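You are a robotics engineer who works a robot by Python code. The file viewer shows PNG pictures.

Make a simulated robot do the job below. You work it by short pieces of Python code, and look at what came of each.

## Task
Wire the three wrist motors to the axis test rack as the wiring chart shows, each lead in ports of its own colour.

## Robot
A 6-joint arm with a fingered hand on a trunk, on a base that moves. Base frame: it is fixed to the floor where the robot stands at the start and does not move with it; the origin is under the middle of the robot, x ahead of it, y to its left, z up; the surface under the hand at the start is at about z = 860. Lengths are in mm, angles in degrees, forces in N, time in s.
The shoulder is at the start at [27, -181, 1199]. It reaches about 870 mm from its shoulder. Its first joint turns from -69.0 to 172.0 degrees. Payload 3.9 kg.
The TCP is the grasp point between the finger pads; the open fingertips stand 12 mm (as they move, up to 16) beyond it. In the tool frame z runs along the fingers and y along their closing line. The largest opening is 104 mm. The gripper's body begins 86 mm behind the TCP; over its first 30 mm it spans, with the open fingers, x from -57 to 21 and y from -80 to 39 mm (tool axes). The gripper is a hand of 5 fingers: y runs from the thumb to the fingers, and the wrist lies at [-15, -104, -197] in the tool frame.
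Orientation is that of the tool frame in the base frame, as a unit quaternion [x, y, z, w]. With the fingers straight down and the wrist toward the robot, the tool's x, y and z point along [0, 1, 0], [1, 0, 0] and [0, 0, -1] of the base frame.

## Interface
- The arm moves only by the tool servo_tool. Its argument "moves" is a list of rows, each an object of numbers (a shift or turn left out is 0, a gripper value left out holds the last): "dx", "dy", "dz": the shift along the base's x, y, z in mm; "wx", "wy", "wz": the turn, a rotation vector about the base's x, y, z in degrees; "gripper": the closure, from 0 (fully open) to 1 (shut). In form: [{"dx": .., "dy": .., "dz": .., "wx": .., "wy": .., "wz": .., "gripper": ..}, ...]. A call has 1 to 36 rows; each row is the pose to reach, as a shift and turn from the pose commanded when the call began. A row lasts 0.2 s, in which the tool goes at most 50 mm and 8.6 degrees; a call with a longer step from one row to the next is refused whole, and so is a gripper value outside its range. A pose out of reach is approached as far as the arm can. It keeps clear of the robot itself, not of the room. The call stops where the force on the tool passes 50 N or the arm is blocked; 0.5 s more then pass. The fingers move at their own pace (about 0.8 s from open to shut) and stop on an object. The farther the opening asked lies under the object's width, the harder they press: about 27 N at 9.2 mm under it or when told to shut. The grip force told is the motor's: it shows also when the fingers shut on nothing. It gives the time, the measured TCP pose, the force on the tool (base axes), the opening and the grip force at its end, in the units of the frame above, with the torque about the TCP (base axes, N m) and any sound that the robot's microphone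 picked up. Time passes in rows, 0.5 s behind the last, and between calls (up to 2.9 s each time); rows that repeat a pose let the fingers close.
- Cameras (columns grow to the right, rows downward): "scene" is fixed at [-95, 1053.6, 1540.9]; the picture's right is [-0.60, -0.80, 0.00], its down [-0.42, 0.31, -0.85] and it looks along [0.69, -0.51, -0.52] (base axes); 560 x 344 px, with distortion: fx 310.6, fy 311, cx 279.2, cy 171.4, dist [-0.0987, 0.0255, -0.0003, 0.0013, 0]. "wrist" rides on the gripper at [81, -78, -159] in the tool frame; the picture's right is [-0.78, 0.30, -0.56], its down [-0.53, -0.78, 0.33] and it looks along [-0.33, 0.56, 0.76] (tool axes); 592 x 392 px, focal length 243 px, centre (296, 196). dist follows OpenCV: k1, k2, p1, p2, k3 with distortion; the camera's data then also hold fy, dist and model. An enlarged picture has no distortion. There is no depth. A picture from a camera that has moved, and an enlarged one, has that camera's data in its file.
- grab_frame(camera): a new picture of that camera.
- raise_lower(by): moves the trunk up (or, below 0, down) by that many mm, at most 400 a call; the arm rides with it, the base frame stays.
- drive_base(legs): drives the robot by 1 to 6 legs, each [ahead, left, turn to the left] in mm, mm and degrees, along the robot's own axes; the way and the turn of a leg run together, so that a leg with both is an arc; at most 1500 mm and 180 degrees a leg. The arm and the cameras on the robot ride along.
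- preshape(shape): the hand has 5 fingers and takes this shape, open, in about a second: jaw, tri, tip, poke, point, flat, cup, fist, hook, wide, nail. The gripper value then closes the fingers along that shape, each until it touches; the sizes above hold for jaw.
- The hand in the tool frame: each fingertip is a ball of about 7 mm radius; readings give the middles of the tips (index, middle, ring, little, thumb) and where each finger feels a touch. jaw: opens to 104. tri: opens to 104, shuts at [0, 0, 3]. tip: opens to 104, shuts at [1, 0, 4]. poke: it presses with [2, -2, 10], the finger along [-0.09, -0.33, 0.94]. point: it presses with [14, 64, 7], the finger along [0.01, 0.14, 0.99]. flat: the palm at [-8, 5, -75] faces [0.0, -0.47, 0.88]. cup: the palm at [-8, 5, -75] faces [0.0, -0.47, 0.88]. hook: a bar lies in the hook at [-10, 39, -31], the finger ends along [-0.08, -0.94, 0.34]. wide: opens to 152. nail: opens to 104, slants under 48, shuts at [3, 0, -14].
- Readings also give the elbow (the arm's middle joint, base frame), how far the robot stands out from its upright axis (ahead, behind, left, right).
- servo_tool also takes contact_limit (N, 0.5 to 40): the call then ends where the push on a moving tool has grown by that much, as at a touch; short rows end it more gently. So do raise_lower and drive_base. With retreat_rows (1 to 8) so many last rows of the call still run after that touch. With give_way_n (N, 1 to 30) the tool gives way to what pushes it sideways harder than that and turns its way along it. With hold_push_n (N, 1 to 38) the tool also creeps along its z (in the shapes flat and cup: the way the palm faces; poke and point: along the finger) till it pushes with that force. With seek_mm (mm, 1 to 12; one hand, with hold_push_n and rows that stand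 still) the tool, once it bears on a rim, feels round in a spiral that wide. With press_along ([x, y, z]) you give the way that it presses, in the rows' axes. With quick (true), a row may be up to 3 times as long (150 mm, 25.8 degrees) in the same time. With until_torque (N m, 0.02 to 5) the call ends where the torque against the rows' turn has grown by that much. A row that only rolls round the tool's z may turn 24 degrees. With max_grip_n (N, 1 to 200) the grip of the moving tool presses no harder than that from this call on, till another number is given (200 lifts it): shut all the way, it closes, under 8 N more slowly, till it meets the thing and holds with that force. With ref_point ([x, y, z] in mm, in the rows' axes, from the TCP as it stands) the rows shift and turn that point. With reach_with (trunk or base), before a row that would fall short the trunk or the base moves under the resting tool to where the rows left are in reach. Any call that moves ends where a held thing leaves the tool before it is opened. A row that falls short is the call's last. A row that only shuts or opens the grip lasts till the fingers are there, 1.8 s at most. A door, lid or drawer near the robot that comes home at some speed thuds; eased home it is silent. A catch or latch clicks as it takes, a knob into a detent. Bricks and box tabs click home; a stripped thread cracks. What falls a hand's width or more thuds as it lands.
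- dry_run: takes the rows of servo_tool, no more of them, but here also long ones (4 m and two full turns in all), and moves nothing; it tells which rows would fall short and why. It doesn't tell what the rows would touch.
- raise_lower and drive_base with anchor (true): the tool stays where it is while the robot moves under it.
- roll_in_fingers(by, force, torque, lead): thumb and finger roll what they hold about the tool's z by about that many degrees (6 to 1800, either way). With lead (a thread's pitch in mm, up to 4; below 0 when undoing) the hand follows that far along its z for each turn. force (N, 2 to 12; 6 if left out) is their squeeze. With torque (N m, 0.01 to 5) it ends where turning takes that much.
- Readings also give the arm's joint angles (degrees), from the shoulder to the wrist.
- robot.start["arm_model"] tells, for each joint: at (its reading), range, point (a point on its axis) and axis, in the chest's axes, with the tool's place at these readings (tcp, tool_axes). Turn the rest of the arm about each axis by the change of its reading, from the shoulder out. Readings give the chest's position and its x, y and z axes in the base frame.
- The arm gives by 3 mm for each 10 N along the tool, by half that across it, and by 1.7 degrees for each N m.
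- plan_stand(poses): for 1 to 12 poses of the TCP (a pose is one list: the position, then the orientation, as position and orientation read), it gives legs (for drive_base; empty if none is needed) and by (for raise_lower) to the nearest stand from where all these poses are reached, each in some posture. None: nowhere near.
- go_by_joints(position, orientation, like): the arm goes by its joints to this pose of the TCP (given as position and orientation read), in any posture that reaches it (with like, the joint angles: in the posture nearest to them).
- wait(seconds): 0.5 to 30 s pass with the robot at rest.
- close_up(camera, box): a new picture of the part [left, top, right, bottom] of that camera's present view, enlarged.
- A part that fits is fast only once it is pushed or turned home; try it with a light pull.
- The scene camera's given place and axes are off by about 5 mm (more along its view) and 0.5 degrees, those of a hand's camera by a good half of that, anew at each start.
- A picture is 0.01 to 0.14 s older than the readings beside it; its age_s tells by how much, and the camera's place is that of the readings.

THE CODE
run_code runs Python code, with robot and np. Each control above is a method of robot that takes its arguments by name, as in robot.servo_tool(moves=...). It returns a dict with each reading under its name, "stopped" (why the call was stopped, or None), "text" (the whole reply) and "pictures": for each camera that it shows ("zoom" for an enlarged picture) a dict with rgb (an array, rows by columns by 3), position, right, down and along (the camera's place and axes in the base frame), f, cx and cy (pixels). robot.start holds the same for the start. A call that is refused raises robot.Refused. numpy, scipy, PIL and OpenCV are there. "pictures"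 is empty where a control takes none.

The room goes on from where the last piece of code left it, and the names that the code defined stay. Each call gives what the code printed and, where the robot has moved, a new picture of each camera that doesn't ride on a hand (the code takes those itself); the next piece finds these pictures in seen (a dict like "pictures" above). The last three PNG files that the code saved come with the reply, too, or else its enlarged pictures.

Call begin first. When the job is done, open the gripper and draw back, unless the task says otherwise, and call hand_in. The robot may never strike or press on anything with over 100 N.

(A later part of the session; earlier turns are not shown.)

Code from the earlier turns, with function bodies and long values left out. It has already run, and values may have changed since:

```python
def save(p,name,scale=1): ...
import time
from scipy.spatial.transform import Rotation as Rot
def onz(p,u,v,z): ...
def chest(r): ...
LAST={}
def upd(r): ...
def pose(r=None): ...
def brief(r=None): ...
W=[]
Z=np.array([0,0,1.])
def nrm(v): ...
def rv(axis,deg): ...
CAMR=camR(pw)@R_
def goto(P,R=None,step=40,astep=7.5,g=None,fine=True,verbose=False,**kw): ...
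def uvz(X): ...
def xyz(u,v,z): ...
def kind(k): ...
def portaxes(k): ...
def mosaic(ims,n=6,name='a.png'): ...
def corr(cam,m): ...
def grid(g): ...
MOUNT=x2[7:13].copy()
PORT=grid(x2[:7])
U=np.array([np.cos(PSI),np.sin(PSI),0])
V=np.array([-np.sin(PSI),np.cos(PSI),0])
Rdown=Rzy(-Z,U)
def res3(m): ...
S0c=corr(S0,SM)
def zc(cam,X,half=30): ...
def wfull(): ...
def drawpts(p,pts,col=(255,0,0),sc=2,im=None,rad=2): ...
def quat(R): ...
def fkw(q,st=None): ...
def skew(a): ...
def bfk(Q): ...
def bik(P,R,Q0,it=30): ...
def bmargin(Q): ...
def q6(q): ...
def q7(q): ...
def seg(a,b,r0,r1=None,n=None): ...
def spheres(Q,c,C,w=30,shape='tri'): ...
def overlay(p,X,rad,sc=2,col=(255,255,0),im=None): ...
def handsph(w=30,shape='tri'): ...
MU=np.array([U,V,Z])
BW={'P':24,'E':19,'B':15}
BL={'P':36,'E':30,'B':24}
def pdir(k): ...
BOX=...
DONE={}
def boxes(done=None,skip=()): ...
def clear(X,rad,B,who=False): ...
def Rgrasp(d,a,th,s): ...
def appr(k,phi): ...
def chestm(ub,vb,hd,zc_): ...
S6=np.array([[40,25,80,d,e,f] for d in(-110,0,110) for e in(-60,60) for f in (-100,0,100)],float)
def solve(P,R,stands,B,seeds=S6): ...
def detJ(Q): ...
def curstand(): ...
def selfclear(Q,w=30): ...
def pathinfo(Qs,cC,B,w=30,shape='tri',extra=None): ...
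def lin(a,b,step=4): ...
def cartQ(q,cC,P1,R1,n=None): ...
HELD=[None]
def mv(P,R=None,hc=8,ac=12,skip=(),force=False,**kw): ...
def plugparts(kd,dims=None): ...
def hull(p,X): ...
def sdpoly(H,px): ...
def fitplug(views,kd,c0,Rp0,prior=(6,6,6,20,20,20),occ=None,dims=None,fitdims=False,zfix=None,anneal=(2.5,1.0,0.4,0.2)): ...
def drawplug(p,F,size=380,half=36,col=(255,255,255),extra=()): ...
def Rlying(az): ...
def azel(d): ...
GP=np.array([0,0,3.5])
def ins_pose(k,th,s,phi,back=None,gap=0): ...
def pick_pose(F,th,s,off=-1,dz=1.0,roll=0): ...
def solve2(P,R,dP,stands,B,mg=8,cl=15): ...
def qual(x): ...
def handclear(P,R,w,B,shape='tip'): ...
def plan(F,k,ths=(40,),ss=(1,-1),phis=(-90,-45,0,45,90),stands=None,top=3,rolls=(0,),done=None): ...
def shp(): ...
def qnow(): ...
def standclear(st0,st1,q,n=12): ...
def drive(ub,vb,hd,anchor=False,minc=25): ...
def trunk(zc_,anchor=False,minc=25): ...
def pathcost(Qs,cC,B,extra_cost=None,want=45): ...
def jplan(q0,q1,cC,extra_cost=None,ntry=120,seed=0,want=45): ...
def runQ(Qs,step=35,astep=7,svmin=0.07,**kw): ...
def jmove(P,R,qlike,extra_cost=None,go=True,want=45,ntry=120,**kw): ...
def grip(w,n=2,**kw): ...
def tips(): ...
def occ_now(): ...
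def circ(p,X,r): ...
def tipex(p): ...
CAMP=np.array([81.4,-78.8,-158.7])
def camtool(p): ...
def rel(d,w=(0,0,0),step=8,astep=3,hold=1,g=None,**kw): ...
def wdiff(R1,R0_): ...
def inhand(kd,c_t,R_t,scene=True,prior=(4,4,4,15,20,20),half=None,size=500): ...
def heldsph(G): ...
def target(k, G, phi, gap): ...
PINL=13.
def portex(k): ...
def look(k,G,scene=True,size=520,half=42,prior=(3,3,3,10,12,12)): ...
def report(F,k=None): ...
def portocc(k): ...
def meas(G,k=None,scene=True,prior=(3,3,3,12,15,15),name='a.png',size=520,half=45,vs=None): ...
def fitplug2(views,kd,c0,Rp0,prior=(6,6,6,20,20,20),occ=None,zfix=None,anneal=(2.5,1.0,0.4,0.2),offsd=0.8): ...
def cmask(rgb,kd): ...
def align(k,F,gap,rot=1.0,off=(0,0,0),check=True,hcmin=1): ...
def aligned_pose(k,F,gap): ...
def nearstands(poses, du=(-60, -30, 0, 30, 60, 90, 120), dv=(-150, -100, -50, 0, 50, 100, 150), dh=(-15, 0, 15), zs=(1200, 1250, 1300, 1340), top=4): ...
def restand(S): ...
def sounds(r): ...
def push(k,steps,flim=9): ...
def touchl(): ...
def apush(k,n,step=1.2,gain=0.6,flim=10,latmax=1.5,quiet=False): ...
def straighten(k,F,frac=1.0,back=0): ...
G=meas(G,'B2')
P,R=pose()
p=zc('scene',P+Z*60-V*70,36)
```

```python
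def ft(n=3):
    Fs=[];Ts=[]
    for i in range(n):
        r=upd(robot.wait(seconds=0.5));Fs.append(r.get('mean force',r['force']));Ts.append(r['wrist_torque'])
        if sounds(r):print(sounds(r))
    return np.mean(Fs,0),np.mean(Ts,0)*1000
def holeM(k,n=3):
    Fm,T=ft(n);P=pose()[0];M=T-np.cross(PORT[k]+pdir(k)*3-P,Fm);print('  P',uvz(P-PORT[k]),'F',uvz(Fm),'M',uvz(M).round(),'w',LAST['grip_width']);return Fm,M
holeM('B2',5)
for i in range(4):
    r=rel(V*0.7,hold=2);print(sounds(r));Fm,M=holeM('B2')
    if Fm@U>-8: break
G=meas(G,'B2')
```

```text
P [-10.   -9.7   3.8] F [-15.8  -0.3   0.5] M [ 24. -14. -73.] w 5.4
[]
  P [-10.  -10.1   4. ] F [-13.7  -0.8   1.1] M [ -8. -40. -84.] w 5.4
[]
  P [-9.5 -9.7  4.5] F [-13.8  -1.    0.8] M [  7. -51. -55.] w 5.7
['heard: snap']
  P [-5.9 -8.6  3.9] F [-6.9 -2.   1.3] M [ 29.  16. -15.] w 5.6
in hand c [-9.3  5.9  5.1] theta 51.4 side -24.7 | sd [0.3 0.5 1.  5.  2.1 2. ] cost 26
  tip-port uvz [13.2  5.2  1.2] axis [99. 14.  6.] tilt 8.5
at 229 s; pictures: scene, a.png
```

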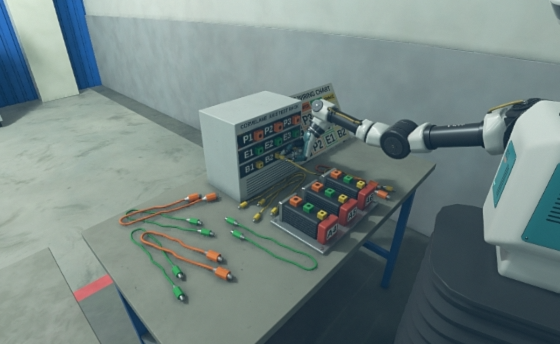

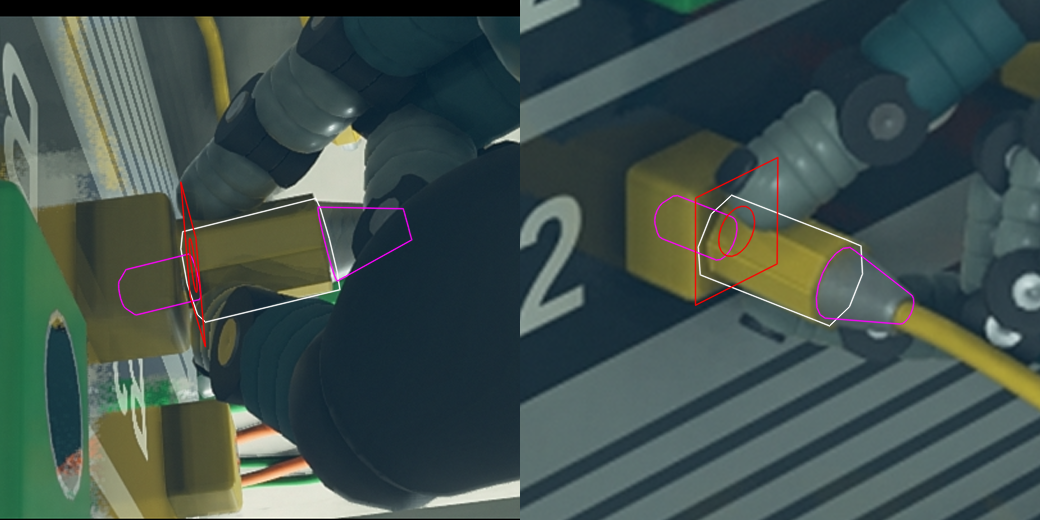

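```python
def pulltest(k,fmax=3,maxd=14):
    d=pdir(k);p0=pose()[0];tot=0
    while tot<maxd:
        f=np.array(LAST.get('mean force',LAST['force']))@d;s=2.0 if f<-3 else 1.0
        r=rel(-d*s,hold=2);tot+=s;Fm=np.array(r['mean force'])
        if sounds(r): print(sounds(r))
        if Fm@d>fmax: break
    print('  pull: cmd %.1f moved %s F %s'%(tot,uvz(pose()[0]-p0),uvz(Fm)));ok=Fm@d>fmax
    if ok: rel(d*1.2,hold=1)
    return ok
ok=pulltest('B2');print(ok)
if ok:
    grip(34,3);HELD[0]=None;DONE['B2']=1;brief()
    P,R=pose();rel(-R[:,2]*45-U*5,step=10,contact_limit=6);brief()
    p=zc('scene',PORT['B2'],18);q_=zc('wrist',PORT['B2'],45)
    def seated(k):
        d=pdir(k);e1,e2=portaxes(k);return dict(kd=kind(k),c=PORT[k]-d*BL[kind(k)]/2,R=np.c_[d,e1,np.cross(d,e1)])
    mosaic([drawplug(x,seated('B2'),520,45,extra=portex('B2')) for x in (q_,p)])
```

```text
pull: cmd 6.0 moved [-2.8  1.9 -2. ] F [ 4.5 -1.1  0.3]
True
stop: None | pos [739.0, 407.3, 989.5] F [0.4, -0.7, 0.9] T [0.02, 0.06, 0.01] w 35.3 gf 0.0 q [55.9, 19.4, 0.0, 44.2, 48.2, -82.2, 141.7]
stop: None | pos [712.9, 368.3, 1001.4] F [0.8, 0.4, 0.0] T [0.01, 0.01, 0.0] w 35.3 gf 0.1 q [45.6, 25.2, 0.0, 62.6, 54.5, -87.9, 148.5]
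at 238 s; pictures: scene, a.png
```

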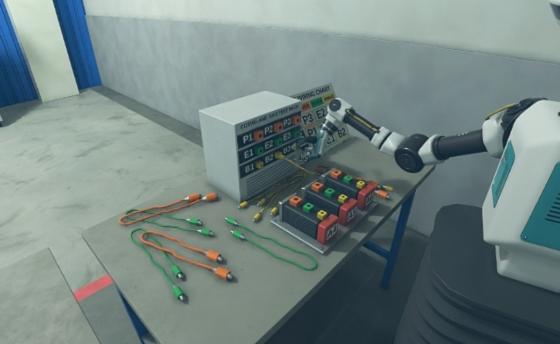

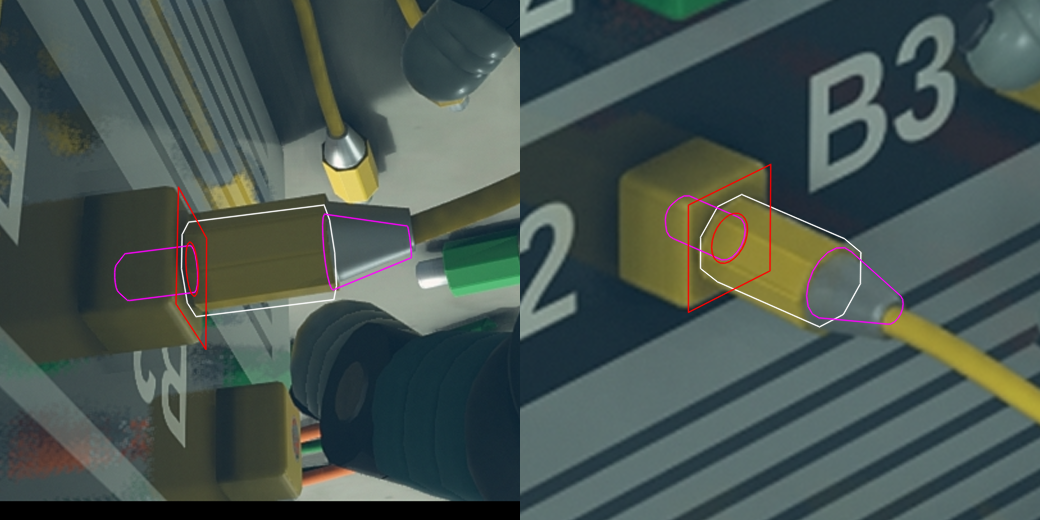

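```python
P,R=pose();mv(P-U*50+Z*60-V*30,R)
jmove(xyz(560,-40,1120),rv(V,-5)@Rdown,[40,40,80,40,-80,0])
p=wfull();save(p,'a.png',2)
p=zc('scene',xyz(600,150,900),55);save(p,'b.png',2)
```

```text
Traceback (most recent call last):
  File "code42", line 3, in <module>
    jmove(xyz(560,-40,1120),rv(V,-5)@Rdown,[40,40,80,40,-80,0])
    ~~~~~^^^^^^^^^^^^^^^^^^^^^^^^^^^^^^^^^^^^^^^^^^^^^^^^^^^^^^
  File "code25", line 88, in jmove
    if e[0]>1: raise RuntimeError('no ik')
               ^^^^^^^^^^^^^^^^^^^^^^^^^^^
RuntimeError: no ik
at 239 s; pictures: scene
```

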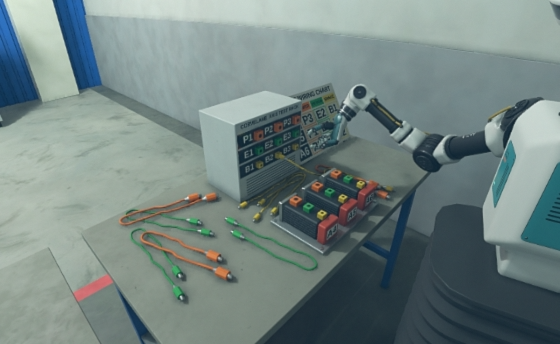

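```python
def allq(P,R,mg=4):
    c,C=chest(LAST);seeds=np.vstack([S6,qnow()]);Q,e=bik(np.tile(C.T@(P-c),(len(seeds),1)),np.tile(C.T@R,(len(seeds),1,1)),seeds,40);Q=Q[e<0.5]
    if len(Q)==0:return Q
    X,rad=spheres(Q,c,C);Q=Q[(bmargin(Q)>mg)&(clear(X,rad,boxes())>25)&(selfclear(Q)>15)&(detJ(Q)[1]>0.08)]
    return Q[np.argsort(np.abs(Q-qnow()).max(1))]
def lookat(X,dist=300,yaws=(0,30,-30,60,-60,90),tilts=(0,15,30),go=True,pix=(190,230),zmin=1060):
    # put point X at pixel pix of the wrist picture, the camera looking roughly down
    best=None;dt=CAMR.T@nrm([(pix[0]-296)/243,(pix[1]-196)/243,1]);B=boxes()
    for yw in yaws:
        for tl in tilts:
            R=rv(Z,yw)@rv(V,-tl)@Rdown;P=X-R@(CAMP+dt*dist)
            if P[2]<zmin: P=X-R@(CAMP+dt*(dist+(zmin-P[2])/-(R@dt)[2]))
            if handclear(P,R,LAST['grip_width'],B,shp())[0]<45: continue
            Q=allq(P,R)
            if len(Q):
                c=np.abs(Q[0]-qnow()).max()+1.5*np.degrees(np.arccos(-(R@dt)[2]))
                if best is None or c<best[0]:best=(c,P,R,Q[0])
    if best is None: raise RuntimeError('no view')
    jmove(*best[1:]);upd(robot.wait(seconds=0.5))
lookat(xyz(500,40,865),330)
p=wfull();save(p,'a.png',2)
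p=zc('scene',xyz(600,150,900),55);save(p,'b.png',2)
```

```text
path n 35 bad 0 hand 67 arm 143 self 111 sv 0.02 uvz [ 557. -160. 1024.] [ 736.  208. 1152.] q [-48. 114.  62.  -9.  74.  58.]
at 251 s; pictures: scene, a.png, b.png
```

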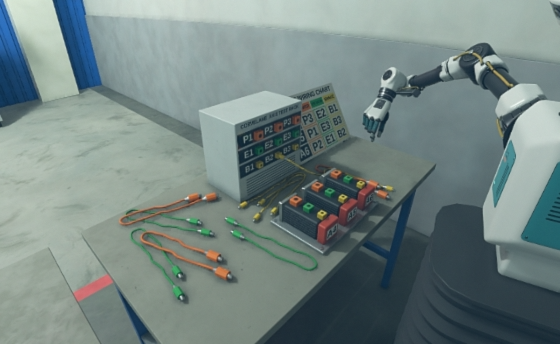

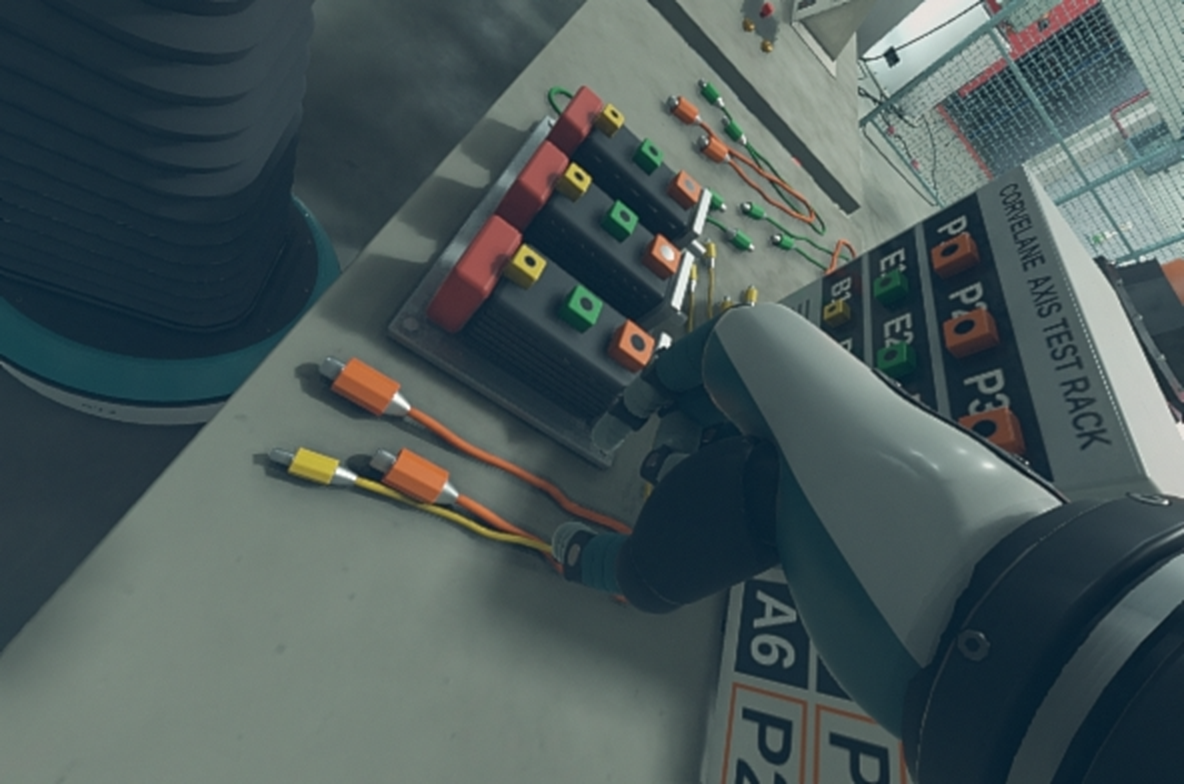

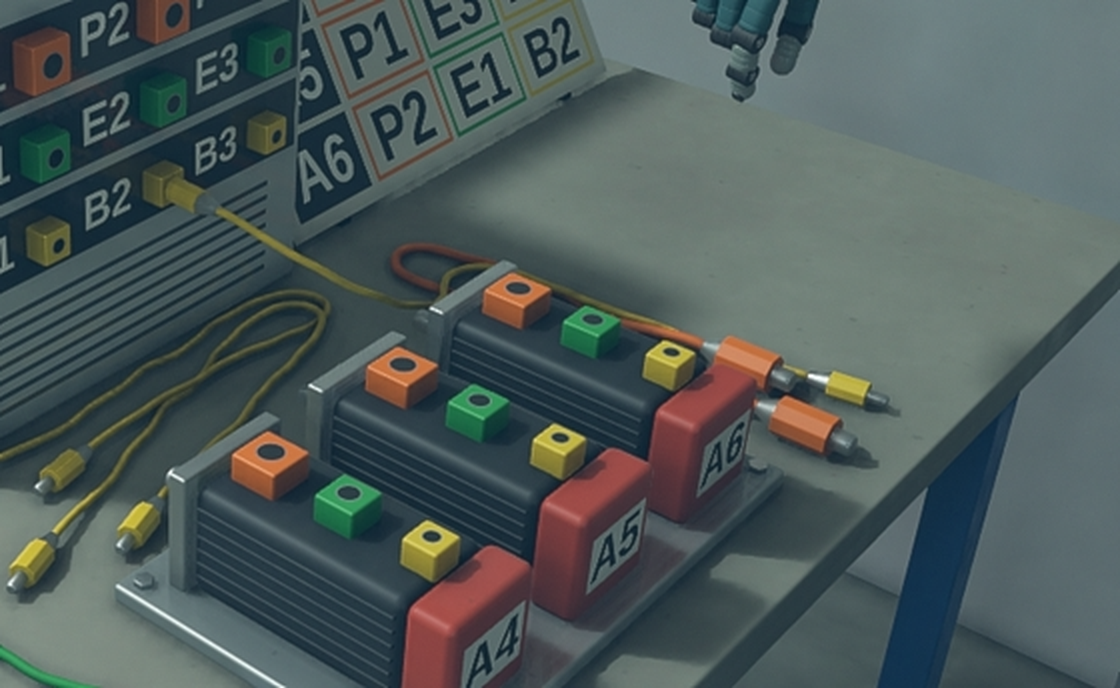

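```python
print(uvz(onz(S0c,255/2.5,215/2.5,0)),uvz(onz(S0c,1020/2.5,575/2.5,0)),uvz(onz(S0c,1120/2.5,615/2.5,0)))
def findplug(kd,X,az,cams=('wrist','scene'),name='a.png',el=0,zf=0.5):
    vs=[zc(c,X,{'wrist':42,'scene':18}[c]) for c in cams];vs=[v for v in vs if v is not None];X=np.array(X,float)
    F=fitplug2(vs,kd,X,Rlying(az)@rv([0,1,0],-el),prior=(8,8,5,10,4,25),occ=[occ_now()]*len(vs),zfix=(860.3+BW[kd]/2,zf),anneal=(4,2,1,0.4,0.2));F['vs']=vs
    print('plug',uvz(F['c']),azel(F['R'][:,0]),'off',F['off'],'cost %.0f'%F['cost'])
    F['ims']=[drawplug(p,dict(F,c=F['c']+(F['off'] if i else 0)),400,45) for i,p in enumerate(vs)]
    if name:mosaic(F['ims'],name=name)
    return F
w=corr(W[-1],MOUNT);X=onz(w,314/2,466/2,868);d=onz(w,277/2,457/2,868)-X;print(uvz(X),azel(nrm(d)))
FY6=findplug('B',X,azel(nrm(d))[0])
```

```text
[6612.4 -876.4    0. ] [ 573.9 -885.3    0. ] [ 284.4 -914.6    0. ]
[461.   14.4 868. ] (-166.5, 0.0)
plug [461.2  14.3 867.4] (-171.6, -0.5) off [ 1.   1.3 -1.1] cost 12
at 251 s; pictures: a.png
```

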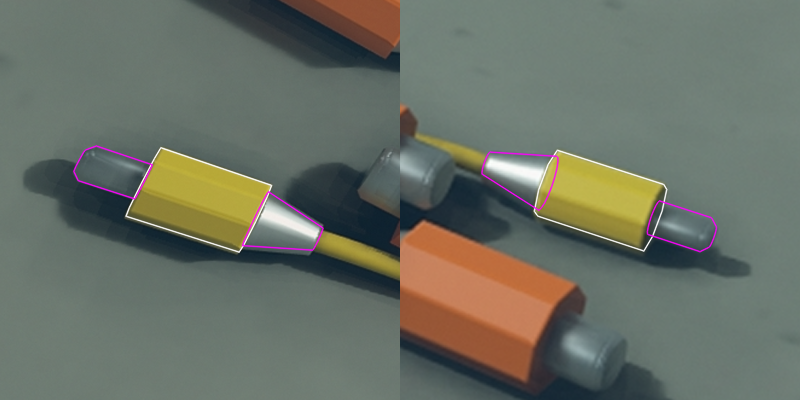

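```python
BOX['wall']=([-2000,-1500,0],[3000,-870,2500])
def loose(name,kd,u,v,az):
    d=np.array([np.cos(np.radians(az)),np.sin(np.radians(az))]);h=BW[kd]/2
    for i,t in enumerate((-BL[kd]/2,0,BL[kd]/2)): c=np.array([u,v])+d*t;BOX['L'+name+str(i)]=([c[0]-h,c[1]-h,860],[c[0]+h,c[1]+h,860+2*h])
def unloose(name):
    for i in range(3): BOX.pop('L'+name+str(i),None)
loose('o3a','P',520,39,180);loose('o3b','P',461,77,180)
S6=np.array([[a,b,80,d,e,f] for a,b in((40,25),(-30,110)) for d in(-110,0,110) for e in(-60,60) for f in (-100,0,100)],float)
ST2=[(ub,vb,hd,zc_) for ub in(-40,40,120) for vb in range(0,701,100) for hd in(-30,-10,10,30) for zc_ in (1340,1260,1180)]
t=time.time();PLN=plan(FY6,'A6B',ths=(20,30,40),phis=(-45,0,45,90,135),stands=ST2,top=8);print(time.time()-t)
```

```text
s 1 th 20 roll 0 pick clear (2.2, 'Lo3a1', 31) low 9 0
s 1 th 30 roll 0 pick clear (-8.6, 'Lo3a1', 31) low 8 0
s 1 th 40 roll 0 pick clear (-13.0, 'Lo3a1', 32) low 4 0
s -1 th 20 roll 0 pick clear (5.9, 'Lo3b1', 10) low 8 35
s -1 th 30 roll 0 pick clear (5.5, 'Lo3b1', 10) low 8 9
s -1 th 40 roll 0 pick clear (-2.7, 'f6', 48) low 7 0
0 0.47 s -1 th 20 phi 0 roll 0 (5.6, 'm6', 32) (40, 700, -10, 1180) [ 58.  26.  39. -25. -85.  45.] [  2.  35. 115. -17. -54. 131.] mg 17 23 cl 24 85 sv 0.19 0.21 -1.0 -1.0
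1 0.27 s -1 th 20 phi 90 roll 0 (12.1, 'A6E', 2) (120, 600, -30, 1260) [ 44.  -1.  50. -41. -83.  47.] [ 42.  21.  61.  91. -95.  -1.] mg 21 20 cl 24 86 sv 0.29 0.23 -1.0 -1.0
2 -0.13 s -1 th 30 phi 45 roll 0 (11.8, 'm6', 32) (120, 600, -30, 1260) [  48.    6.   55.  139.   92. -149.] [  11.   29.   91. -107.   48. -156.] mg 12 16 cl 51 100 sv 0.24 0.29 1.0 1.0
3 -0.24 s -1 th 30 phi 90 roll 0 (14.0, 'A6E', 2) (40, 700, -10, 1180) [  66.   33.   34.  150.   88. -149.] [ 54.  47.  48.  97. -96.  -5.] mg 12 17 cl 51 102 sv 0.11 0.13 1.0 -1.0
4 -0.46 s -1 th 30 phi 0 roll 0 (12.9, 'm6', 31) (40, 700, -10, 1180) [  66.   33.   34.  150.   88. -149.] [  8.  34. 117.  -9. -67. 117.] mg 12 22 cl 51 94 sv 0.11 0.21 1.0 -1.0
6.957977771759033
at 251 s; pictures: none, as the robot has not moved
```

```python
B=boxes();ST3=[(ub,vb,hd,zc_) for ub in(-40,40,120) for vb in range(-100,801,100) for hd in(-30,0,30) for zc_ in (1340,1240,1140)]
for (u,v) in ((520,-80),(620,700)):
  print('at',u,v)
  for s,th in ((1,0),(1,25),(1,40),(-1,0),(-1,25),(-1,45)):
    row=[]
    for az in range(-180,180,30):
        F=dict(kd='E',c=xyz(u,v,870),R=Rlying(az));P,R=pick_pose(F,th,s);a=solve2(P,R,Z*80,ST3,B)
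        row.append('%4d:%2d/%.1f'%(az,len(set(x['st'] for x in a)),max([qual(x) for x in a],default=0)))
    print(s,th,' '.join(row))
```

```text
at 520 -80
1 0 -180:34/1.0 -150:22/1.0 -120: 7/1.0  -90: 0/0.0  -60: 2/0.4  -30: 8/0.5    0:25/1.0   30:33/1.0   60:36/1.0   90:41/1.0  120:50/1.0  150:39/1.0
1 25 -180:19/1.0 -150: 7/1.0 -120: 3/0.8  -90: 1/0.3  -60: 5/0.6  -30:24/0.7    0:32/1.0   30:37/1.0   60:43/1.0   90:44/1.0  120:42/1.0  150:33/1.0
1 40 -180:10/1.0 -150: 3/0.8 -120: 0/0.0  -90: 2/0.6  -60: 8/0.6  -30:11/0.8    0:33/1.0   30:34/1.0   60:46/1.0   90:43/1.0  120:38/1.0  150:25/1.0
-1 0 -180:26/1.0 -150:33/1.0 -120:37/1.0  -90:41/1.0  -60:50/1.0  -30:40/1.0    0:36/1.0   30:21/1.0   60: 7/1.0   90: 0/0.0  120: 2/0.4  150: 9/0.5
-1 25 -180: 9/0.6 -150:30/1.0 -120:32/1.0  -90:37/1.0  -60:44/1.0  -30:54/1.0    0:43/1.0   30:33/1.0   60:24/1.0   90: 8/1.0  120: 6/0.7  150: 2/0.4
-1 45 -180: 2/0.5 -150: 3/0.6 -120: 8/0.7  -90:32/1.0  -60:36/1.0  -30:44/1.0    0:48/1.0   30:33/1.0   60:22/1.0   90:11/1.0  120: 2/1.0  150: 0/0.0
at 620 700
1 0 -180:24/1.0 -150:10/1.0 -120: 0/0.0  -90: 0/0.0  -60: 0/0.0  -30: 0/0.0    0: 0/0.0   30: 3/0.5   60: 8/0.7   90:10/0.9  120:14/1.0  150:23/1.0
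1 25 -180: 8/1.0 -150: 1/0.6 -120: 0/0.0  -90: 0/0.0  -60: 0/0.0  -30: 0/0.0    0: 1/0.4   30: 3/0.5   60: 5/1.0   90:16/1.0  120:23/1.0  150:24/1.0
1 40 -180: 2/0.6 -150: 0/0.0 -120: 0/0.0  -90: 0/0.0  -60: 0/0.0  -30: 0/0.0    0: 0/0.0   30: 1/0.3   60: 5/1.0   90:16/1.0  120:22/1.0  150:15/1.0
-1 0 -180: 0/0.0 -150: 3/0.5 -120: 8/0.7  -90:10/0.8  -60:14/1.0  -30:22/1.0    0:25/1.0   30:11/1.0   60: 0/0.0   90: 0/0.0  120: 0/0.0  150: 0/0.0
-1 25 -180: 0/0.0 -150: 0/0.0 -120: 5/0.6  -90: 5/0.5  -60: 2/0.5  -30:15/1.0    0:25/1.0   30:28/1.0   60:11/1.0   90: 2/1.0  120: 1/0.5  150: 0/0.0
-1 45 -180: 0/0.0 -150: 0/0.0 -120: 1/0.5  -90: 0/0.0  -60: 0/0.0  -30: 4/0.7    0:14/1.0   30:20/1.0   60:18/1.0   90: 3/1.0  120: 1/0.5  150: 0/0.0
at 251 s; pictures: none, as the robot has not moved
```

```python
def chain(poses,stands,B=None,qmin=0.25):
    B=B or boxes();sol=[x for x in solve(*poses[0],stands,B,S6) if x[2]>6 and x[3]>12]
    if not sol: return []
    st=[x[0] for x in sol];cs=np.array([chestm(*s)[0] for s in st]);Cs=np.array([chestm(*s)[1] for s in st]);Q=np.array([x[1] for x in sol]);d0=np.sign(detJ(Q)[0])
    idx=np.arange(len(Q));pq=np.ones(len(Q))*9;hist=[];pp,RR=poses[0]
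    for P,R in poses:
        w=Rot.from_matrix(R@RR.T).as_rotvec();n=int(max(np.linalg.norm(P-pp)/50,np.degrees(np.linalg.norm(w))/12))+1
        for s in np.arange(1,n+1)/n:
            if len(idx)==0:return []
            c_,C_=cs[idx],Cs[idx];Q2,e=bik(np.einsum('nji,nj->ni',C_,pp+(P-pp)*s-c_),C_.transpose(0,2,1)@(Rot.from_rotvec(w*s).as_matrix()@RR),Q[idx],20);d,sv=detJ(Q2);X,rad=spheres(Q2,c_,C_)
            q_=np.minimum.reduce([bmargin(Q2)/25,clear(X,rad,B)/50,sv/0.15,selfclear(Q2)/40]);ok=(e<0.5)&(np.sign(d)==d0[idx])&(np.abs(Q2-Q[idx]).max(1)<40)&(q_>qmin)
            Q[idx]=Q2;pq[idx]=np.minimum(pq[idx],q_);idx=idx[ok]
        hist.append(Q.copy());pp,RR=P,R
    return sorted([dict(st=st[i],qs=[h[i] for h in hist],qual=pq[i],det=d0[i]) for i in idx],key=lambda x:-x['qual'])
def inschain(k,th,s,phi,stands,side=-18):
    # approach, home, and home with the hand turned as when the thumb has given way
    d=pdir(k);P,R=ins_pose(k,th,s,phi);n=np.cross(d,R[:,1]);Rs=rv(n,side*s*-1)@R
    # sign: make the in-hand plug axis lean to -y
    if (Rs.T@d)[1]*side*s<0: Rs=rv(n,side*s)@R
    P2=P+R@GP-Rs@GP;B=boxes(skip=(k,));w=BW[kind(k)]+12
    hc=min(handclear(P,R,w,B),handclear(P2+d*3,Rs,w-10,B))
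    if hc[0]<3: return hc,[]
    return hc,chain([(P-d*60,R),(P,R),(P2+d*5,Rs)],stands)
def pair(A,Bq,top=1):
    by={};res=[]
    for b in Bq: by.setdefault(b['st'],[]).append(b)
    for a in A:
        for b in by.get(a['st'],[]):
            dq=np.abs(a['qs'][-1]-b['qs'][0]).max();qa,qb=min(a['qual'],1),min(b['qual'],1.1);res.append((min(qa,qb)+0.2*(qa+qb)-dq/300-0.3*(a['det']!=b['det']),a,b))
    return sorted(res,key=lambda x:-x[0])[:top]
def showplan(out,top=6):
    out.sort(key=lambda x:-x[0])
    for i,(sc,a,b,info) in enumerate(out[:top]): print(i,'%.2f'%sc,info,a['st'],a['qs'][0].round(),a['qs'][-1].round(),b['qs'][1].round(),'%.2f %.2f'%(a['qual'],b['qual']),a['det']==b['det'])
ST2=[(ub,vb,hd,zc_) for ub in(-40,40,120) for vb in range(0,801,100) for hd in(-30,-10,10,30) for zc_ in (1340,1260,1180)]
t=time.time();out=[]
INS={phi:inschain('A6B',40,1,phi,ST2) for phi in (-45,0,30,60,90)};print({p:(v[0],len(v[1])) for p,v in INS.items()})
P1,R1=pick_pose(FY6,10,1);print(handclear(P1,R1,34,boxes(skip=('table',))))
for az in (150,120):
    F2=dict(kd='B',c=xyz(490,-50,867.5),R=Rlying(az));P2,R2=pick_pose(F2,10,1);P3,R3=pick_pose(F2,40,1)
    A=chain([(P1+Z*80,R1),(P1,R1),(P1+Z*15,R1),(P2+Z*15,R2),(P3,R3),(P3+Z*100,R3)],ST2);print(az,len(A),handclear(P3,R3,34,boxes(skip=('table',))))
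    for phi,(hc,Bq) in INS.items(): out+=[x+((az,phi),) for x in pair(A,Bq)]
showplan(out);print(time.time()-t,np.array(curstand()),qnow())
```

```text
{-45: ((14.1, 'm6', 8), 73), 0: ((14.1, 'm6', 8), 95), 30: ((14.1, 'm6', 8), 88), 60: ((14.1, 'm6', 8), 56), 90: ((7.6, 'A6E', 10), 9)}
(9.2, 'Lo3b1', 2)
150 16 (44.4, 'Lo3a1', 2)
120 6 (57.9, 'Lo3a1', 0)
0 1.19 (150, 30) (40, 100, 30, 1340) [ -3.  51.  94. -92.  82. 115.] [-14.  61.  77. -60.  72. 133.] [  -6.   27.  107. -113.   54.   70.] 1.27 0.98 True
1 1.06 (150, 60) (40, 100, 30, 1340) [ -3.  51.  94. -92.  82. 115.] [-14.  61.  77. -60.  72. 133.] [  6.  27.  90. -95.  80.  40.] 1.27 0.95 True
2 0.58 (150, 0) (-40, 100, 30, 1260) [ 17.  50.  83. -93.  97. 116.] [ 11.  59.  65. -70.  90. 140.] [   9.   25.  118. -149.   64.  116.] 0.71 0.58 True
3 0.57 (120, 30) (120, 300, 10, 1340) [ -4.  55.  87. -87.  94.  92.] [-32.  73.  77. -36.  60. 122.] [-18.  43. 109. -85.  56.  46.] 0.48 1.09 True
4 0.54 (120, 60) (-40, 100, 30, 1340) [ 11.  42. 100.  81. -95. -51.] [-26.  82.  98. 134. -30. -18.] [  18.   25.   96.   81.  -87. -125.] 0.57 0.89 True
5 0.30 (120, 0) (40, 300, 10, 1340) [  18.   44.   68. -103.  107.   86.] [  6.  55.  54. -70.  81. 133.] [ -10.   34.  112. -118.   44.   84.] 0.32 0.69 True
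10.397369861602783 [  43.9  398.5   14.4 1301.4] [-45.5 112.8  63.2 -11.4  73.   59.6]
at 251 s; pictures: none, as the robot has not moved
```

```python
def gostand(st,P,R,qlike,lift=0):
    # empty hand: trunk up, drive, arm over the target, trunk down
    if st[3]>curstand()[3]: trunk(st[3])
    drive(*st[:3]);dz=max(0,curstand()[3]-st[3])
    if dz>8:
        jmove(P+Z*(dz+lift),R,qlike);trunk(st[3]);mv(P,R)
    else: jmove(P,R,qlike)
def refit(F,zf=0.4):
    kd=F['kd'];p=zc('wrist',F['c']+Z*6,{'B':50,'E':55,'P':62}[kd]);az,el=azel(F['R'][:,0])
    F2=fitplug2([p],kd,F['c'],Rlying(az),occ=[occ_now()],zfix=(F.get('z0',860)+0.3+BW[kd]/2,zf),prior=(6,6,4,10,2,12));F2['Pc'],F2['Rc']=camtool(p);F2['vs']=[p];F2['z0']=F.get('z0',860)
    print('refit',uvz(F2['c']),azel(F2['R'][:,0]),'d',F2['x'][:6],'cost %.0f'%F2['cost']);F2['ims']=[drawplug(p,F2,400,45,extra=tipex(p))];return F2
def squeeze(n=4):
    upd(robot.servo_tool(moves=[{'gripper':1}]*n));upd(robot.wait(seconds=1.0));print('  grip w',LAST['grip_width'],'gf',LAST['grasp_force'],'F',LAST['force'],LAST['fingertips'][0],LAST['fingertips'][4],touchl())
def descend(F,th,s,off=-3,dz=1.0,roll=0):
    # from about 20 mm above; F holds a fresh wrist fit
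    P,R=pick_pose(F,th,s,off=off,dz=dz,roll=roll);d=P-F['Pc']
    if np.hypot(d[0],d[1])>14: raise RuntimeError('plug is %s away'%d)
    rel([d[0],d[1],0],wdiff(R,F['Rc']),hold=1)
    rel([0,0,d[2]],step=3,contact_limit=2.5,hold=2);Fm=LAST.get('mean force',LAST['force']);print('  down: z %.1f (aim %.1f) F %s'%(pose()[0][2],P[2],uvz(Fm)),LAST['stopped'] or '')
    if Fm[2]>2: rel([0,0,0.6],hold=1)
    F['ct']=R.T@(F['c']-P);F['Rt']=R.T@F['R'];return P,R
_,a,b,_=out[0]
grip(32)
gostand(a['st'],P1+Z*80,R1,a['qs'][0]);mv(P1+Z*22,R1,hc=2,skip=('table',))
F=refit(FY6);mosaic(F['ims'])
```

```text
stand [  37.2  107.5   30.  1337.7]
path n 18 bad 0 hand 63 arm 169 self 136 sv 0.01 uvz [ 461. -163.  952.] [ 632.   15. 1099.] q [ -1.  50.  92. -93.  84. 114.]
refit [460.6  14.2 867.7] (-169.9, 0.7) d [ 0.6  0.1  0.4  0.9 -0.6  1.7] cost 14
at 264 s; pictures: scene, a.png
```

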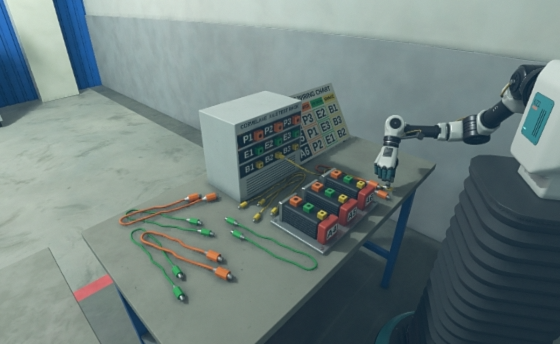

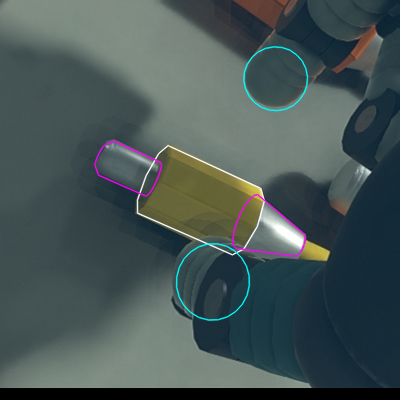

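```python
P,R=descend(F,10,1,off=-1);squeeze();rel([0,0,10],hold=1)
F2=dict(kd='B',c=xyz(490,-50,867.5),R=Rlying(150));P2,R2=pick_pose(F2,10,1)
mv(P2+Z*10,R2,force=True,step=15,astep=5)
G=meas(F,None,name=None);print(uvz(G['c']),azel(G['R'][:,0]))
dz=G['c'][2]-868;rel([0,0,-dz],step=3,contact_limit=2.5,hold=2);brief()
grip(26,3);F3=refit(dict(G,c=G['c']-Z*dz));mosaic(G['ims']+F3['ims'])
```

```text
down: z 871.8 (aim 871.9) F [-0.1 -0.1 -0.1] stopped in row 9: the force on the tool changed by as much as was asked; the commanded pose now lies on the row's line, as far along as the tool got
  grip w 12.6 gf 12.8 F [-0.1, -0.5, 0.1] [1.6, 11.8, 4.1] [0.1, -12.7, 3.1] ['touch: [[-0.5, 7.6, 3.8], -, -, -, [-0.4, -7.7, 3.1]]']
in hand c [1.7 0.5 6. ] theta 8.3 side -3.2 | sd [0.2 0.3 0.6 3.3 0.8 0.6] cost 56
[487.5 -48.8 875. ] (153.5, 1.9)
stop: None | pos [492.1, 37.0, 876.1] F [-0.3, 0.5, 0.0] T [0.03, 0.01, 0.02] w 12.9 gf 12.1 q [-24.5, 59.9, 0.0, 88.7, -80.5, 42.9, 128.1]
refit [481.3 -46.  867.5] (165.2, 2.4) d [ 6.8  0.3 -0.5  5.8 -1.8 11.8] cost 121
at 277 s; pictures: scene, a.png
```

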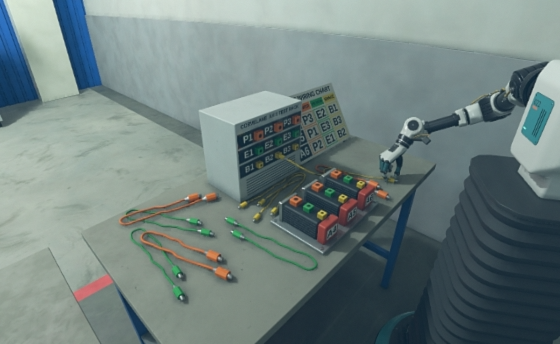

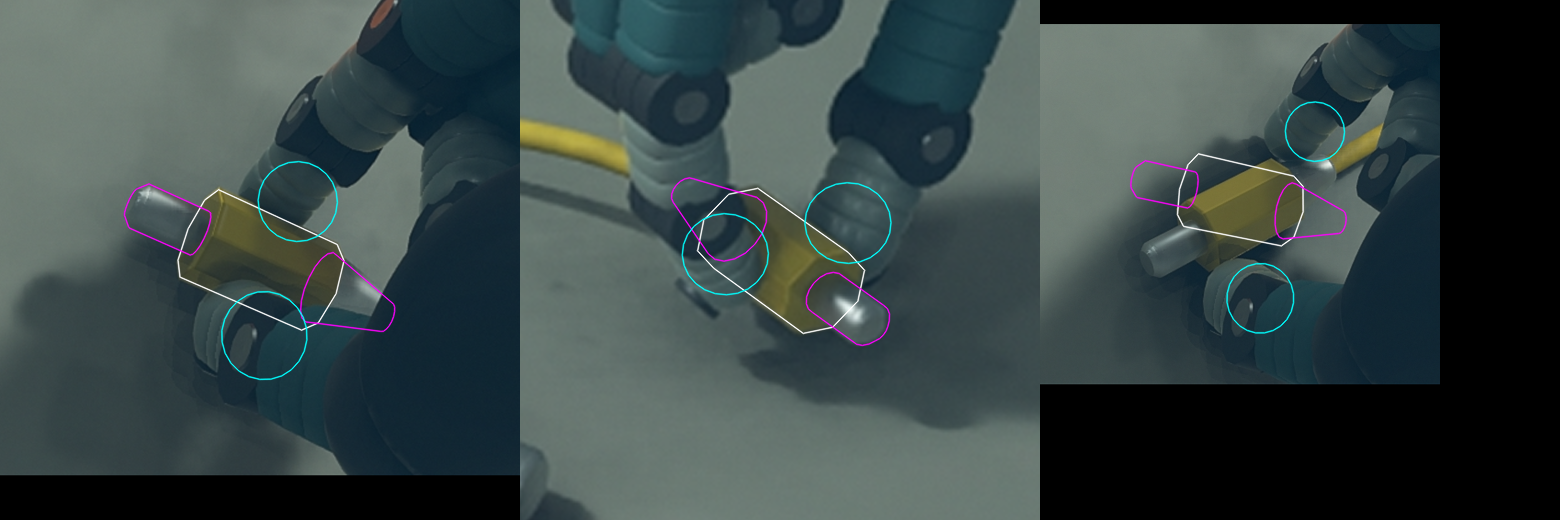

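```python
def refit(F,zf=0.4,tries=(0,)):
    kd=F['kd'];p=zc('wrist',F['c']+Z*6,{'B':50,'E':55,'P':62}[kd]);az,el=azel(F['R'][:,0]);o=[occ_now()];res=[]
    for da in tries:
        res.append(fitplug2([p],kd,F['c'],Rlying(az+da),occ=o,zfix=(F.get('z0',860)+0.3+BW[kd]/2,zf),prior=(6,6,4,10,2,15)))
    F2=min(res,key=lambda f:f['cost']);F2['Pc'],F2['Rc']=camtool(p);F2['vs']=[p];F2['z0']=F.get('z0',860)
    print('refit',uvz(F2['c']),azel(F2['R'][:,0]),'d',F2['x'][:6],'cost %.0f'%F2['cost']);F2['ims']=[drawplug(p,F2,400,45,extra=tipex(p))];return F2
F3=refit(F3,tries=(20,45));mosaic(F3['ims'])
p=zc('scene',xyz(600,50,880),42);save(p,'b.png',2)
```

```text
refit [481.  -48.8 867.6] (-159.5, 2.5) d [ 0.5  2.8  0.1  4.4 -1.9 15.4] cost 26
at 277 s; pictures: a.png, b.png
```

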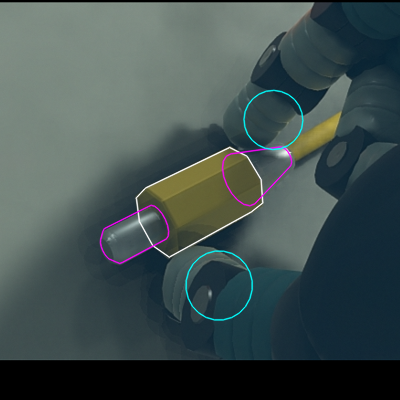

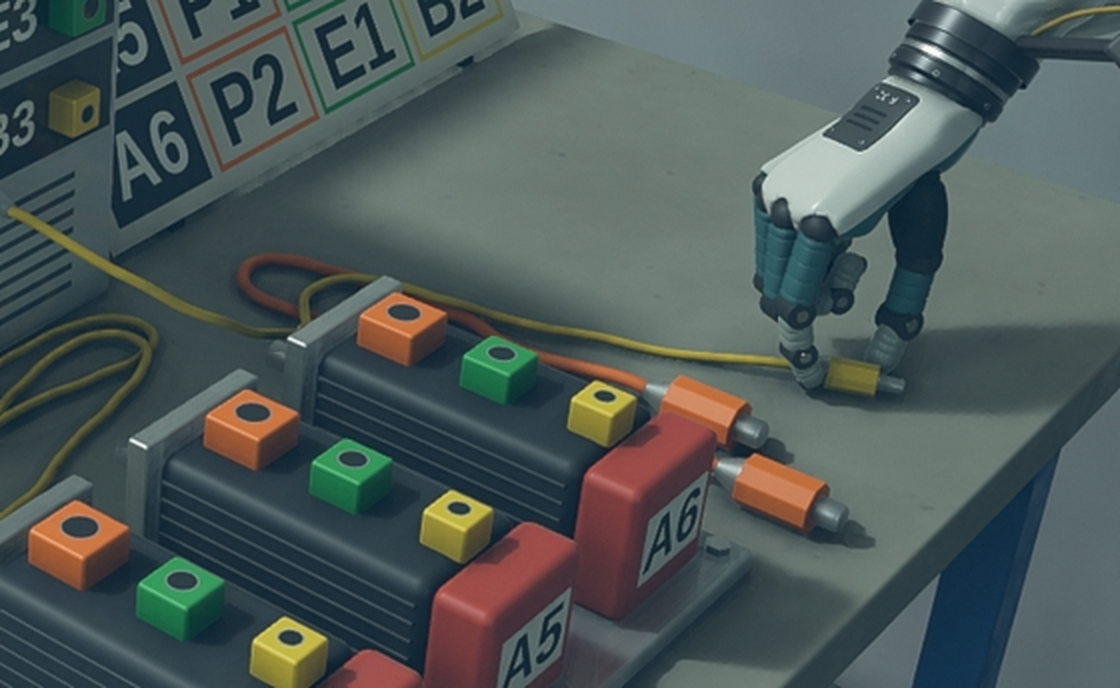

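```python
cs_=tuple(curstand())
for th in (10,25,33,40):
    P,R=pick_pose(F3,th,1,off=-3);A=chain([(P+Z*80,R),(P,R),(P+Z*100,R)],[cs_]);A2=chain([(P+Z*80,R),(P,R),(P+Z*100,R)],ST2)
    print(th,handclear(P,R,32,boxes(skip=('table',))),[(x['qs'][1].round(),round(x['qual'],2)) for x in A],[(x['st'],round(x['qual'],2)) for x in A2[:4]])
print(qnow())
```

```text
10 (30.4, 'Lo3a0', 31) [(array([ -3.,  47.,  97.,  85., -91., -71.]), np.float64(0.96)), (array([  0.,  46.,  72., -96.,  91.,  85.]), np.float64(0.93))] [((120, 200, 10, 1180), np.float64(1.0)), ((40, 100, 30, 1340), np.float64(0.96)), ((40, 100, 30, 1340), np.float64(0.93)), ((40, 0, 30, 1180), np.float64(0.91))]
25 (22.2, 'Lo3a0', 31) [] [((40, 100, 30, 1180), np.float64(0.83)), ((120, 0, 30, 1180), np.float64(0.78)), ((120, 100, 30, 1340), np.float64(0.64)), ((120, 100, 30, 1340), np.float64(0.64))]
33 (19.1, 'Lo3a0', 30) [] [((120, 0, 30, 1180), np.float64(0.59)), ((40, 100, 30, 1180), np.float64(0.53)), ((120, 200, 30, 1340), np.float64(0.52)), ((120, 100, 30, 1260), np.float64(0.5))]
40 (15.7, 'Lo3a0', 29) [] [((120, 100, 30, 1180), np.float64(0.71)), ((120, 100, 30, 1180), np.float64(0.58)), ((120, 0, 30, 1180), np.float64(0.41)), ((40, 200, 30, 1180), np.float64(0.39))]
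[-24.4  59.9  88.7 -80.5  42.9 128.1]
at 277 s; pictures: none, as the robot has not moved
```

```python
grip(36,2);rel([0,0,24],hold=1)
P,R=pick_pose(F3,10,1,off=-2);mv(P+Z*22,R,hc=2,skip=('table',));F=refit(F3)
P,R=descend(F,10,1,off=-2);squeeze();rel([0,0,5],hold=1)
def turn_about(X,axis,deg,d=(0,0,0),astep=4,**kw):
    P=pose()[0];n=int(np.ceil(abs(deg)/astep));rows=[]
    for i in range(1,n+1):
        Rr=rv(axis,deg*i/n);dp=X+Rr@(P-X)-P+np.array(d)*i/n;rows.append(dict(zip(('dx','dy','dz','wx','wy','wz'),[float(x) for x in np.r_[dp,nrm(axis)*deg*i/n]])))
    return upd(robot.servo_tool(moves=rows+rows[-1:]*2,**kw))
def gpt(): P,R=pose();return P+R@GP
turn_about(gpt(),Z,-40,d=V*8);rel([0,0,-5],step=2,contact_limit=2.5,hold=2);brief()
G=meas(F,None,name=None,size=400);print(uvz(G['c']),azel(G['R'][:,0]));ims=G['ims']
upd(robot.servo_tool(moves=[{'gripper':1}]*4,max_grip_n=2));upd(robot.wait(seconds=1));brief()
R=pose()[1];yh=nrm(R[:,1]*[1,1,0])
turn_about(gpt(),yh,30 if (rv(yh,10)@R)[2,2]>R[2,2] else -30,astep=3);brief()
G=meas(dict(G,Rt=pose()[1].T@G['R']),None,name=None,size=400);print(uvz(G['c']),azel(G['R'][:,0]));mosaic(ims+G['ims'],n=4)
```

```text
refit [482.7 -51.  867.7] (-149.4, 3.0) d [-0.8  2.7  0.1  3.6 -2.7 10.2] cost 18
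  down: z 872.1 (aim 871.9) F [-0.1  0.   0.7] 
  grip w 8.0 gf 11.9 F [0.3, -0.5, 0.3] [1.8, 9.5, 3.6] [0.1, -14.4, 3.1] ['touch: [[1.3, 6.6, 3.5], -, -, -, [-0.4, -9.7, 3.8]]']
stop: None | pos [484.1, 42.7, 872.7] F [0.7, -0.5, 0.2] T [0.01, -0.04, 0.03] w 8.5 gf 11.8 q [-13.5, 53.3, 0.0, 81.9, -84.4, 63.5, 109.7]
in hand c [ 1.2 -1.6  6.1] theta 10.3 side -2.8 | sd [0.2 0.4 0.6 4.4 1.3 0.8] cost 33
[482.3 -45.2 865.7] (173.3, -0.3)
stop: None | pos [484.2, 42.7, 872.9] F [-1.0, -0.3, 0.0] T [-0.01, -0.03, 0.03] w 10.5 gf 2.2 q [-13.5, 53.3, 0.0, 81.9, -84.4, 63.5, 109.7]
stop: None | pos [487.6, 42.8, 871.5] F [0.0, -0.3, 1.5] T [0.0, -0.04, 0.02] w 10.9 gf 1.9 q [12.2, 41.1, 0.0, 47.1, -93.0, 98.8, 110.1]
in hand c [ 1.2 -1.4  5.2] theta 32.6 side -2.5 | sd [0.2 0.4 0.6 2.4 0.8 0.2] cost 44
[481.4 -44.5 867.8] (173.1, 7.5)
at 296 s; pictures: scene, a.png
```

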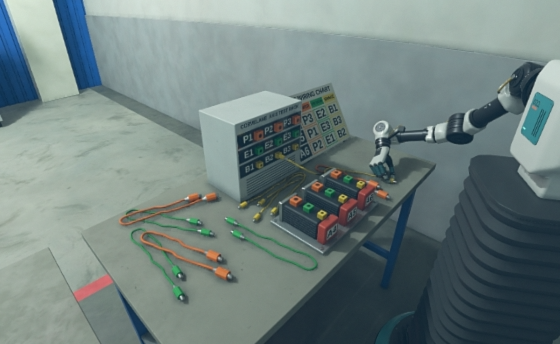

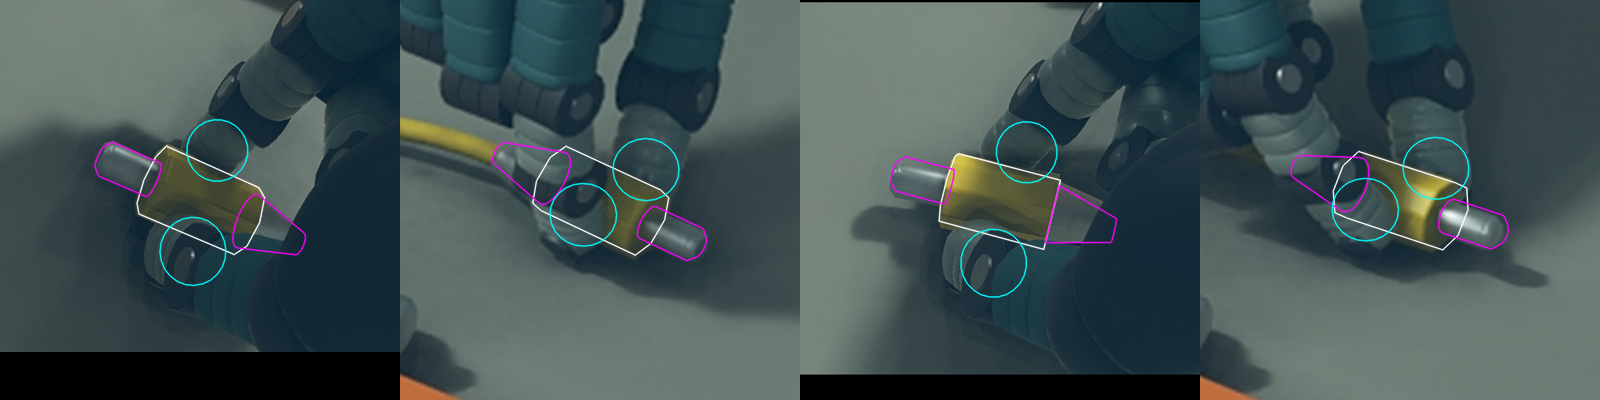

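```python
upd(robot.servo_tool(moves=[{'gripper':1}]*4,max_grip_n=200));squeeze(2)
rel([0,0,15],hold=0);P,R=pose();mv(P+Z*100-V*10,R,force=True,step=20)
G=meas(G,None,name=None,size=400)
def tether(anchor,L=480,zmin=None):
    def f(I):
        d=np.linalg.norm(I['P']-anchor,axis=1);c=np.maximum(d-L,0).max()*20
        if zmin: c+=np.maximum(zmin-I['P'][:,2],0).mean()*5
        return c
    return f
P,R=target('A6B',G,30,50);print(allq(P,R).round())
Qs,I=jmove(P,R,b['qs'][0],extra_cost=tether(PORT['B2']),go=False);print((I['P']@MU.T)[::2].round());print([azel(R_@G['Rt'][:,0]) for R_ in I['R'][::2]])
```

```text
grip w 6.4 gf 27.4 F [-0.6, -1.8, 2.1] [0.8, 10.0, 4.2] [0.1, -13.1, 1.5] ['touch: [[-0.1, 7.9, 4.6], -, -, -, [0.9, -8.6, 3.1]]']
in hand c [ 0.2 -1.5  5.8] theta 32.0 side -0.7 | sd [0.1 0.4 0.6 3.9 1.  0.8] cost 29
[[  -5.   33.  115. -110.   49.   74.]
 [  -5.   33.  115. -110.   48.   74.]
 [  -5.   33.  115. -111.   49.   74.]
 [  -5.   33.  115. -111.   49.   74.]
 [  -5.   33.  115. -111.   49.   74.]
 [  -5.   33.  115. -111.   49.   74.]
 [  -5.   33.  115. -111.   49.   74.]
 [  -5.   33.  115. -110.   49.   74.]]
path n 16 bad 0 hand 46 arm 167 self 46 sv 0.25 uvz [481. -54. 988.] [ 499.  186. 1060.] q [  -5.   33.  115. -110.   49.   74.]
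[[ 485.  -54.  988.]
 [ 490.   -5.  995.]
 [ 489.   45. 1013.]
 [ 481.   92. 1042.]
 [ 485.  139. 1060.]
 [ 488.  155. 1042.]
 [ 493.  169. 1032.]
 [ 497.  181. 1031.]]
[(171.2, 7.8), (173.7, -2.4), (174.3, -12.1), (172.6, -20.8), (169.9, -37.4), (170.5, -52.0), (170.8, -67.0), (170.7, -82.3)]
at 301 s; pictures: scene, 387_zoom.png, 388_zoom.png
```

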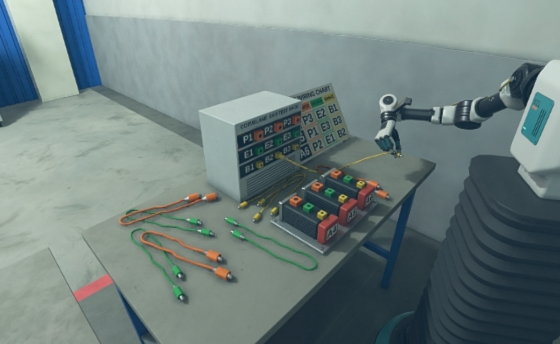

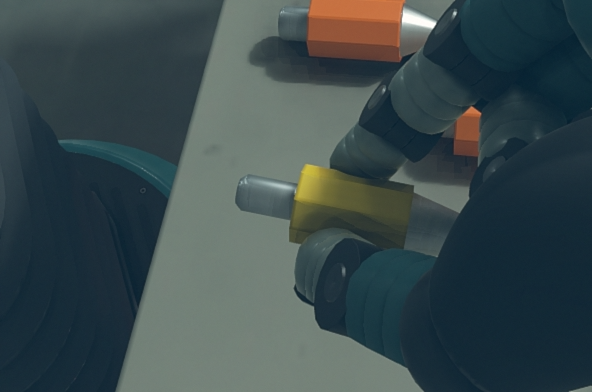

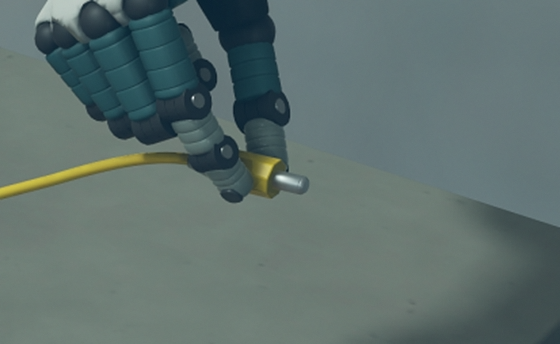

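```python
runQ(Qs,step=25,astep=6);goto(P,R)
G=meas(G,'A6B',name=None,size=400);align('A6B',G,8);G=meas(G,'A6B');brief();print(G['off'],LAST['fingertips'])
p=zc('scene',xyz(620,200,1000),55);save(p,'b.png',2)
```

```text
in hand c [ 0.6 -2.1  6.3] theta 27.5 side -1.0 | sd [0.1 0.4 0.6 2.8 0.7 0.8] cost 55
  tip-port uvz [-1.7 -1.9 49.1] axis [  -7.   -5. -100.] tilt 4.9
  align turn 4.9 shift [ -0.4   0.5 -41.4] | home: hand (22.1, 'm6', 0) arm 105 mg 36 sv 0.25
in hand c [ 0.4 -2.1  6.5] theta 26.8 side -2.0 | sd [0.1 0.4 0.6 2.6 0.7 0.8] cost 43
  tip-port uvz [-0.2  0.2  9.2] axis [   0.   -2. -100.] tilt 1.2
stop: None | pos [458.6, 272.0, 992.7] F [-0.3, -0.3, -0.2] T [-0.01, -0.01, 0.02] w 7.9 gf 12.7 q [-10.9, 27.8, 0.0, 109.1, -104.5, 41.4, 55.3]
[-0.5 -0.3 -0.1] [[1.0, 8.7, 4.3], [-8.2, -1.6, -59.2], [-26.4, -3.4, -66.2], [-38.3, -5.5, -70.8], [0.7, -16.4, 2.5]]
at 310 s; pictures: scene, a.png, b.png
```

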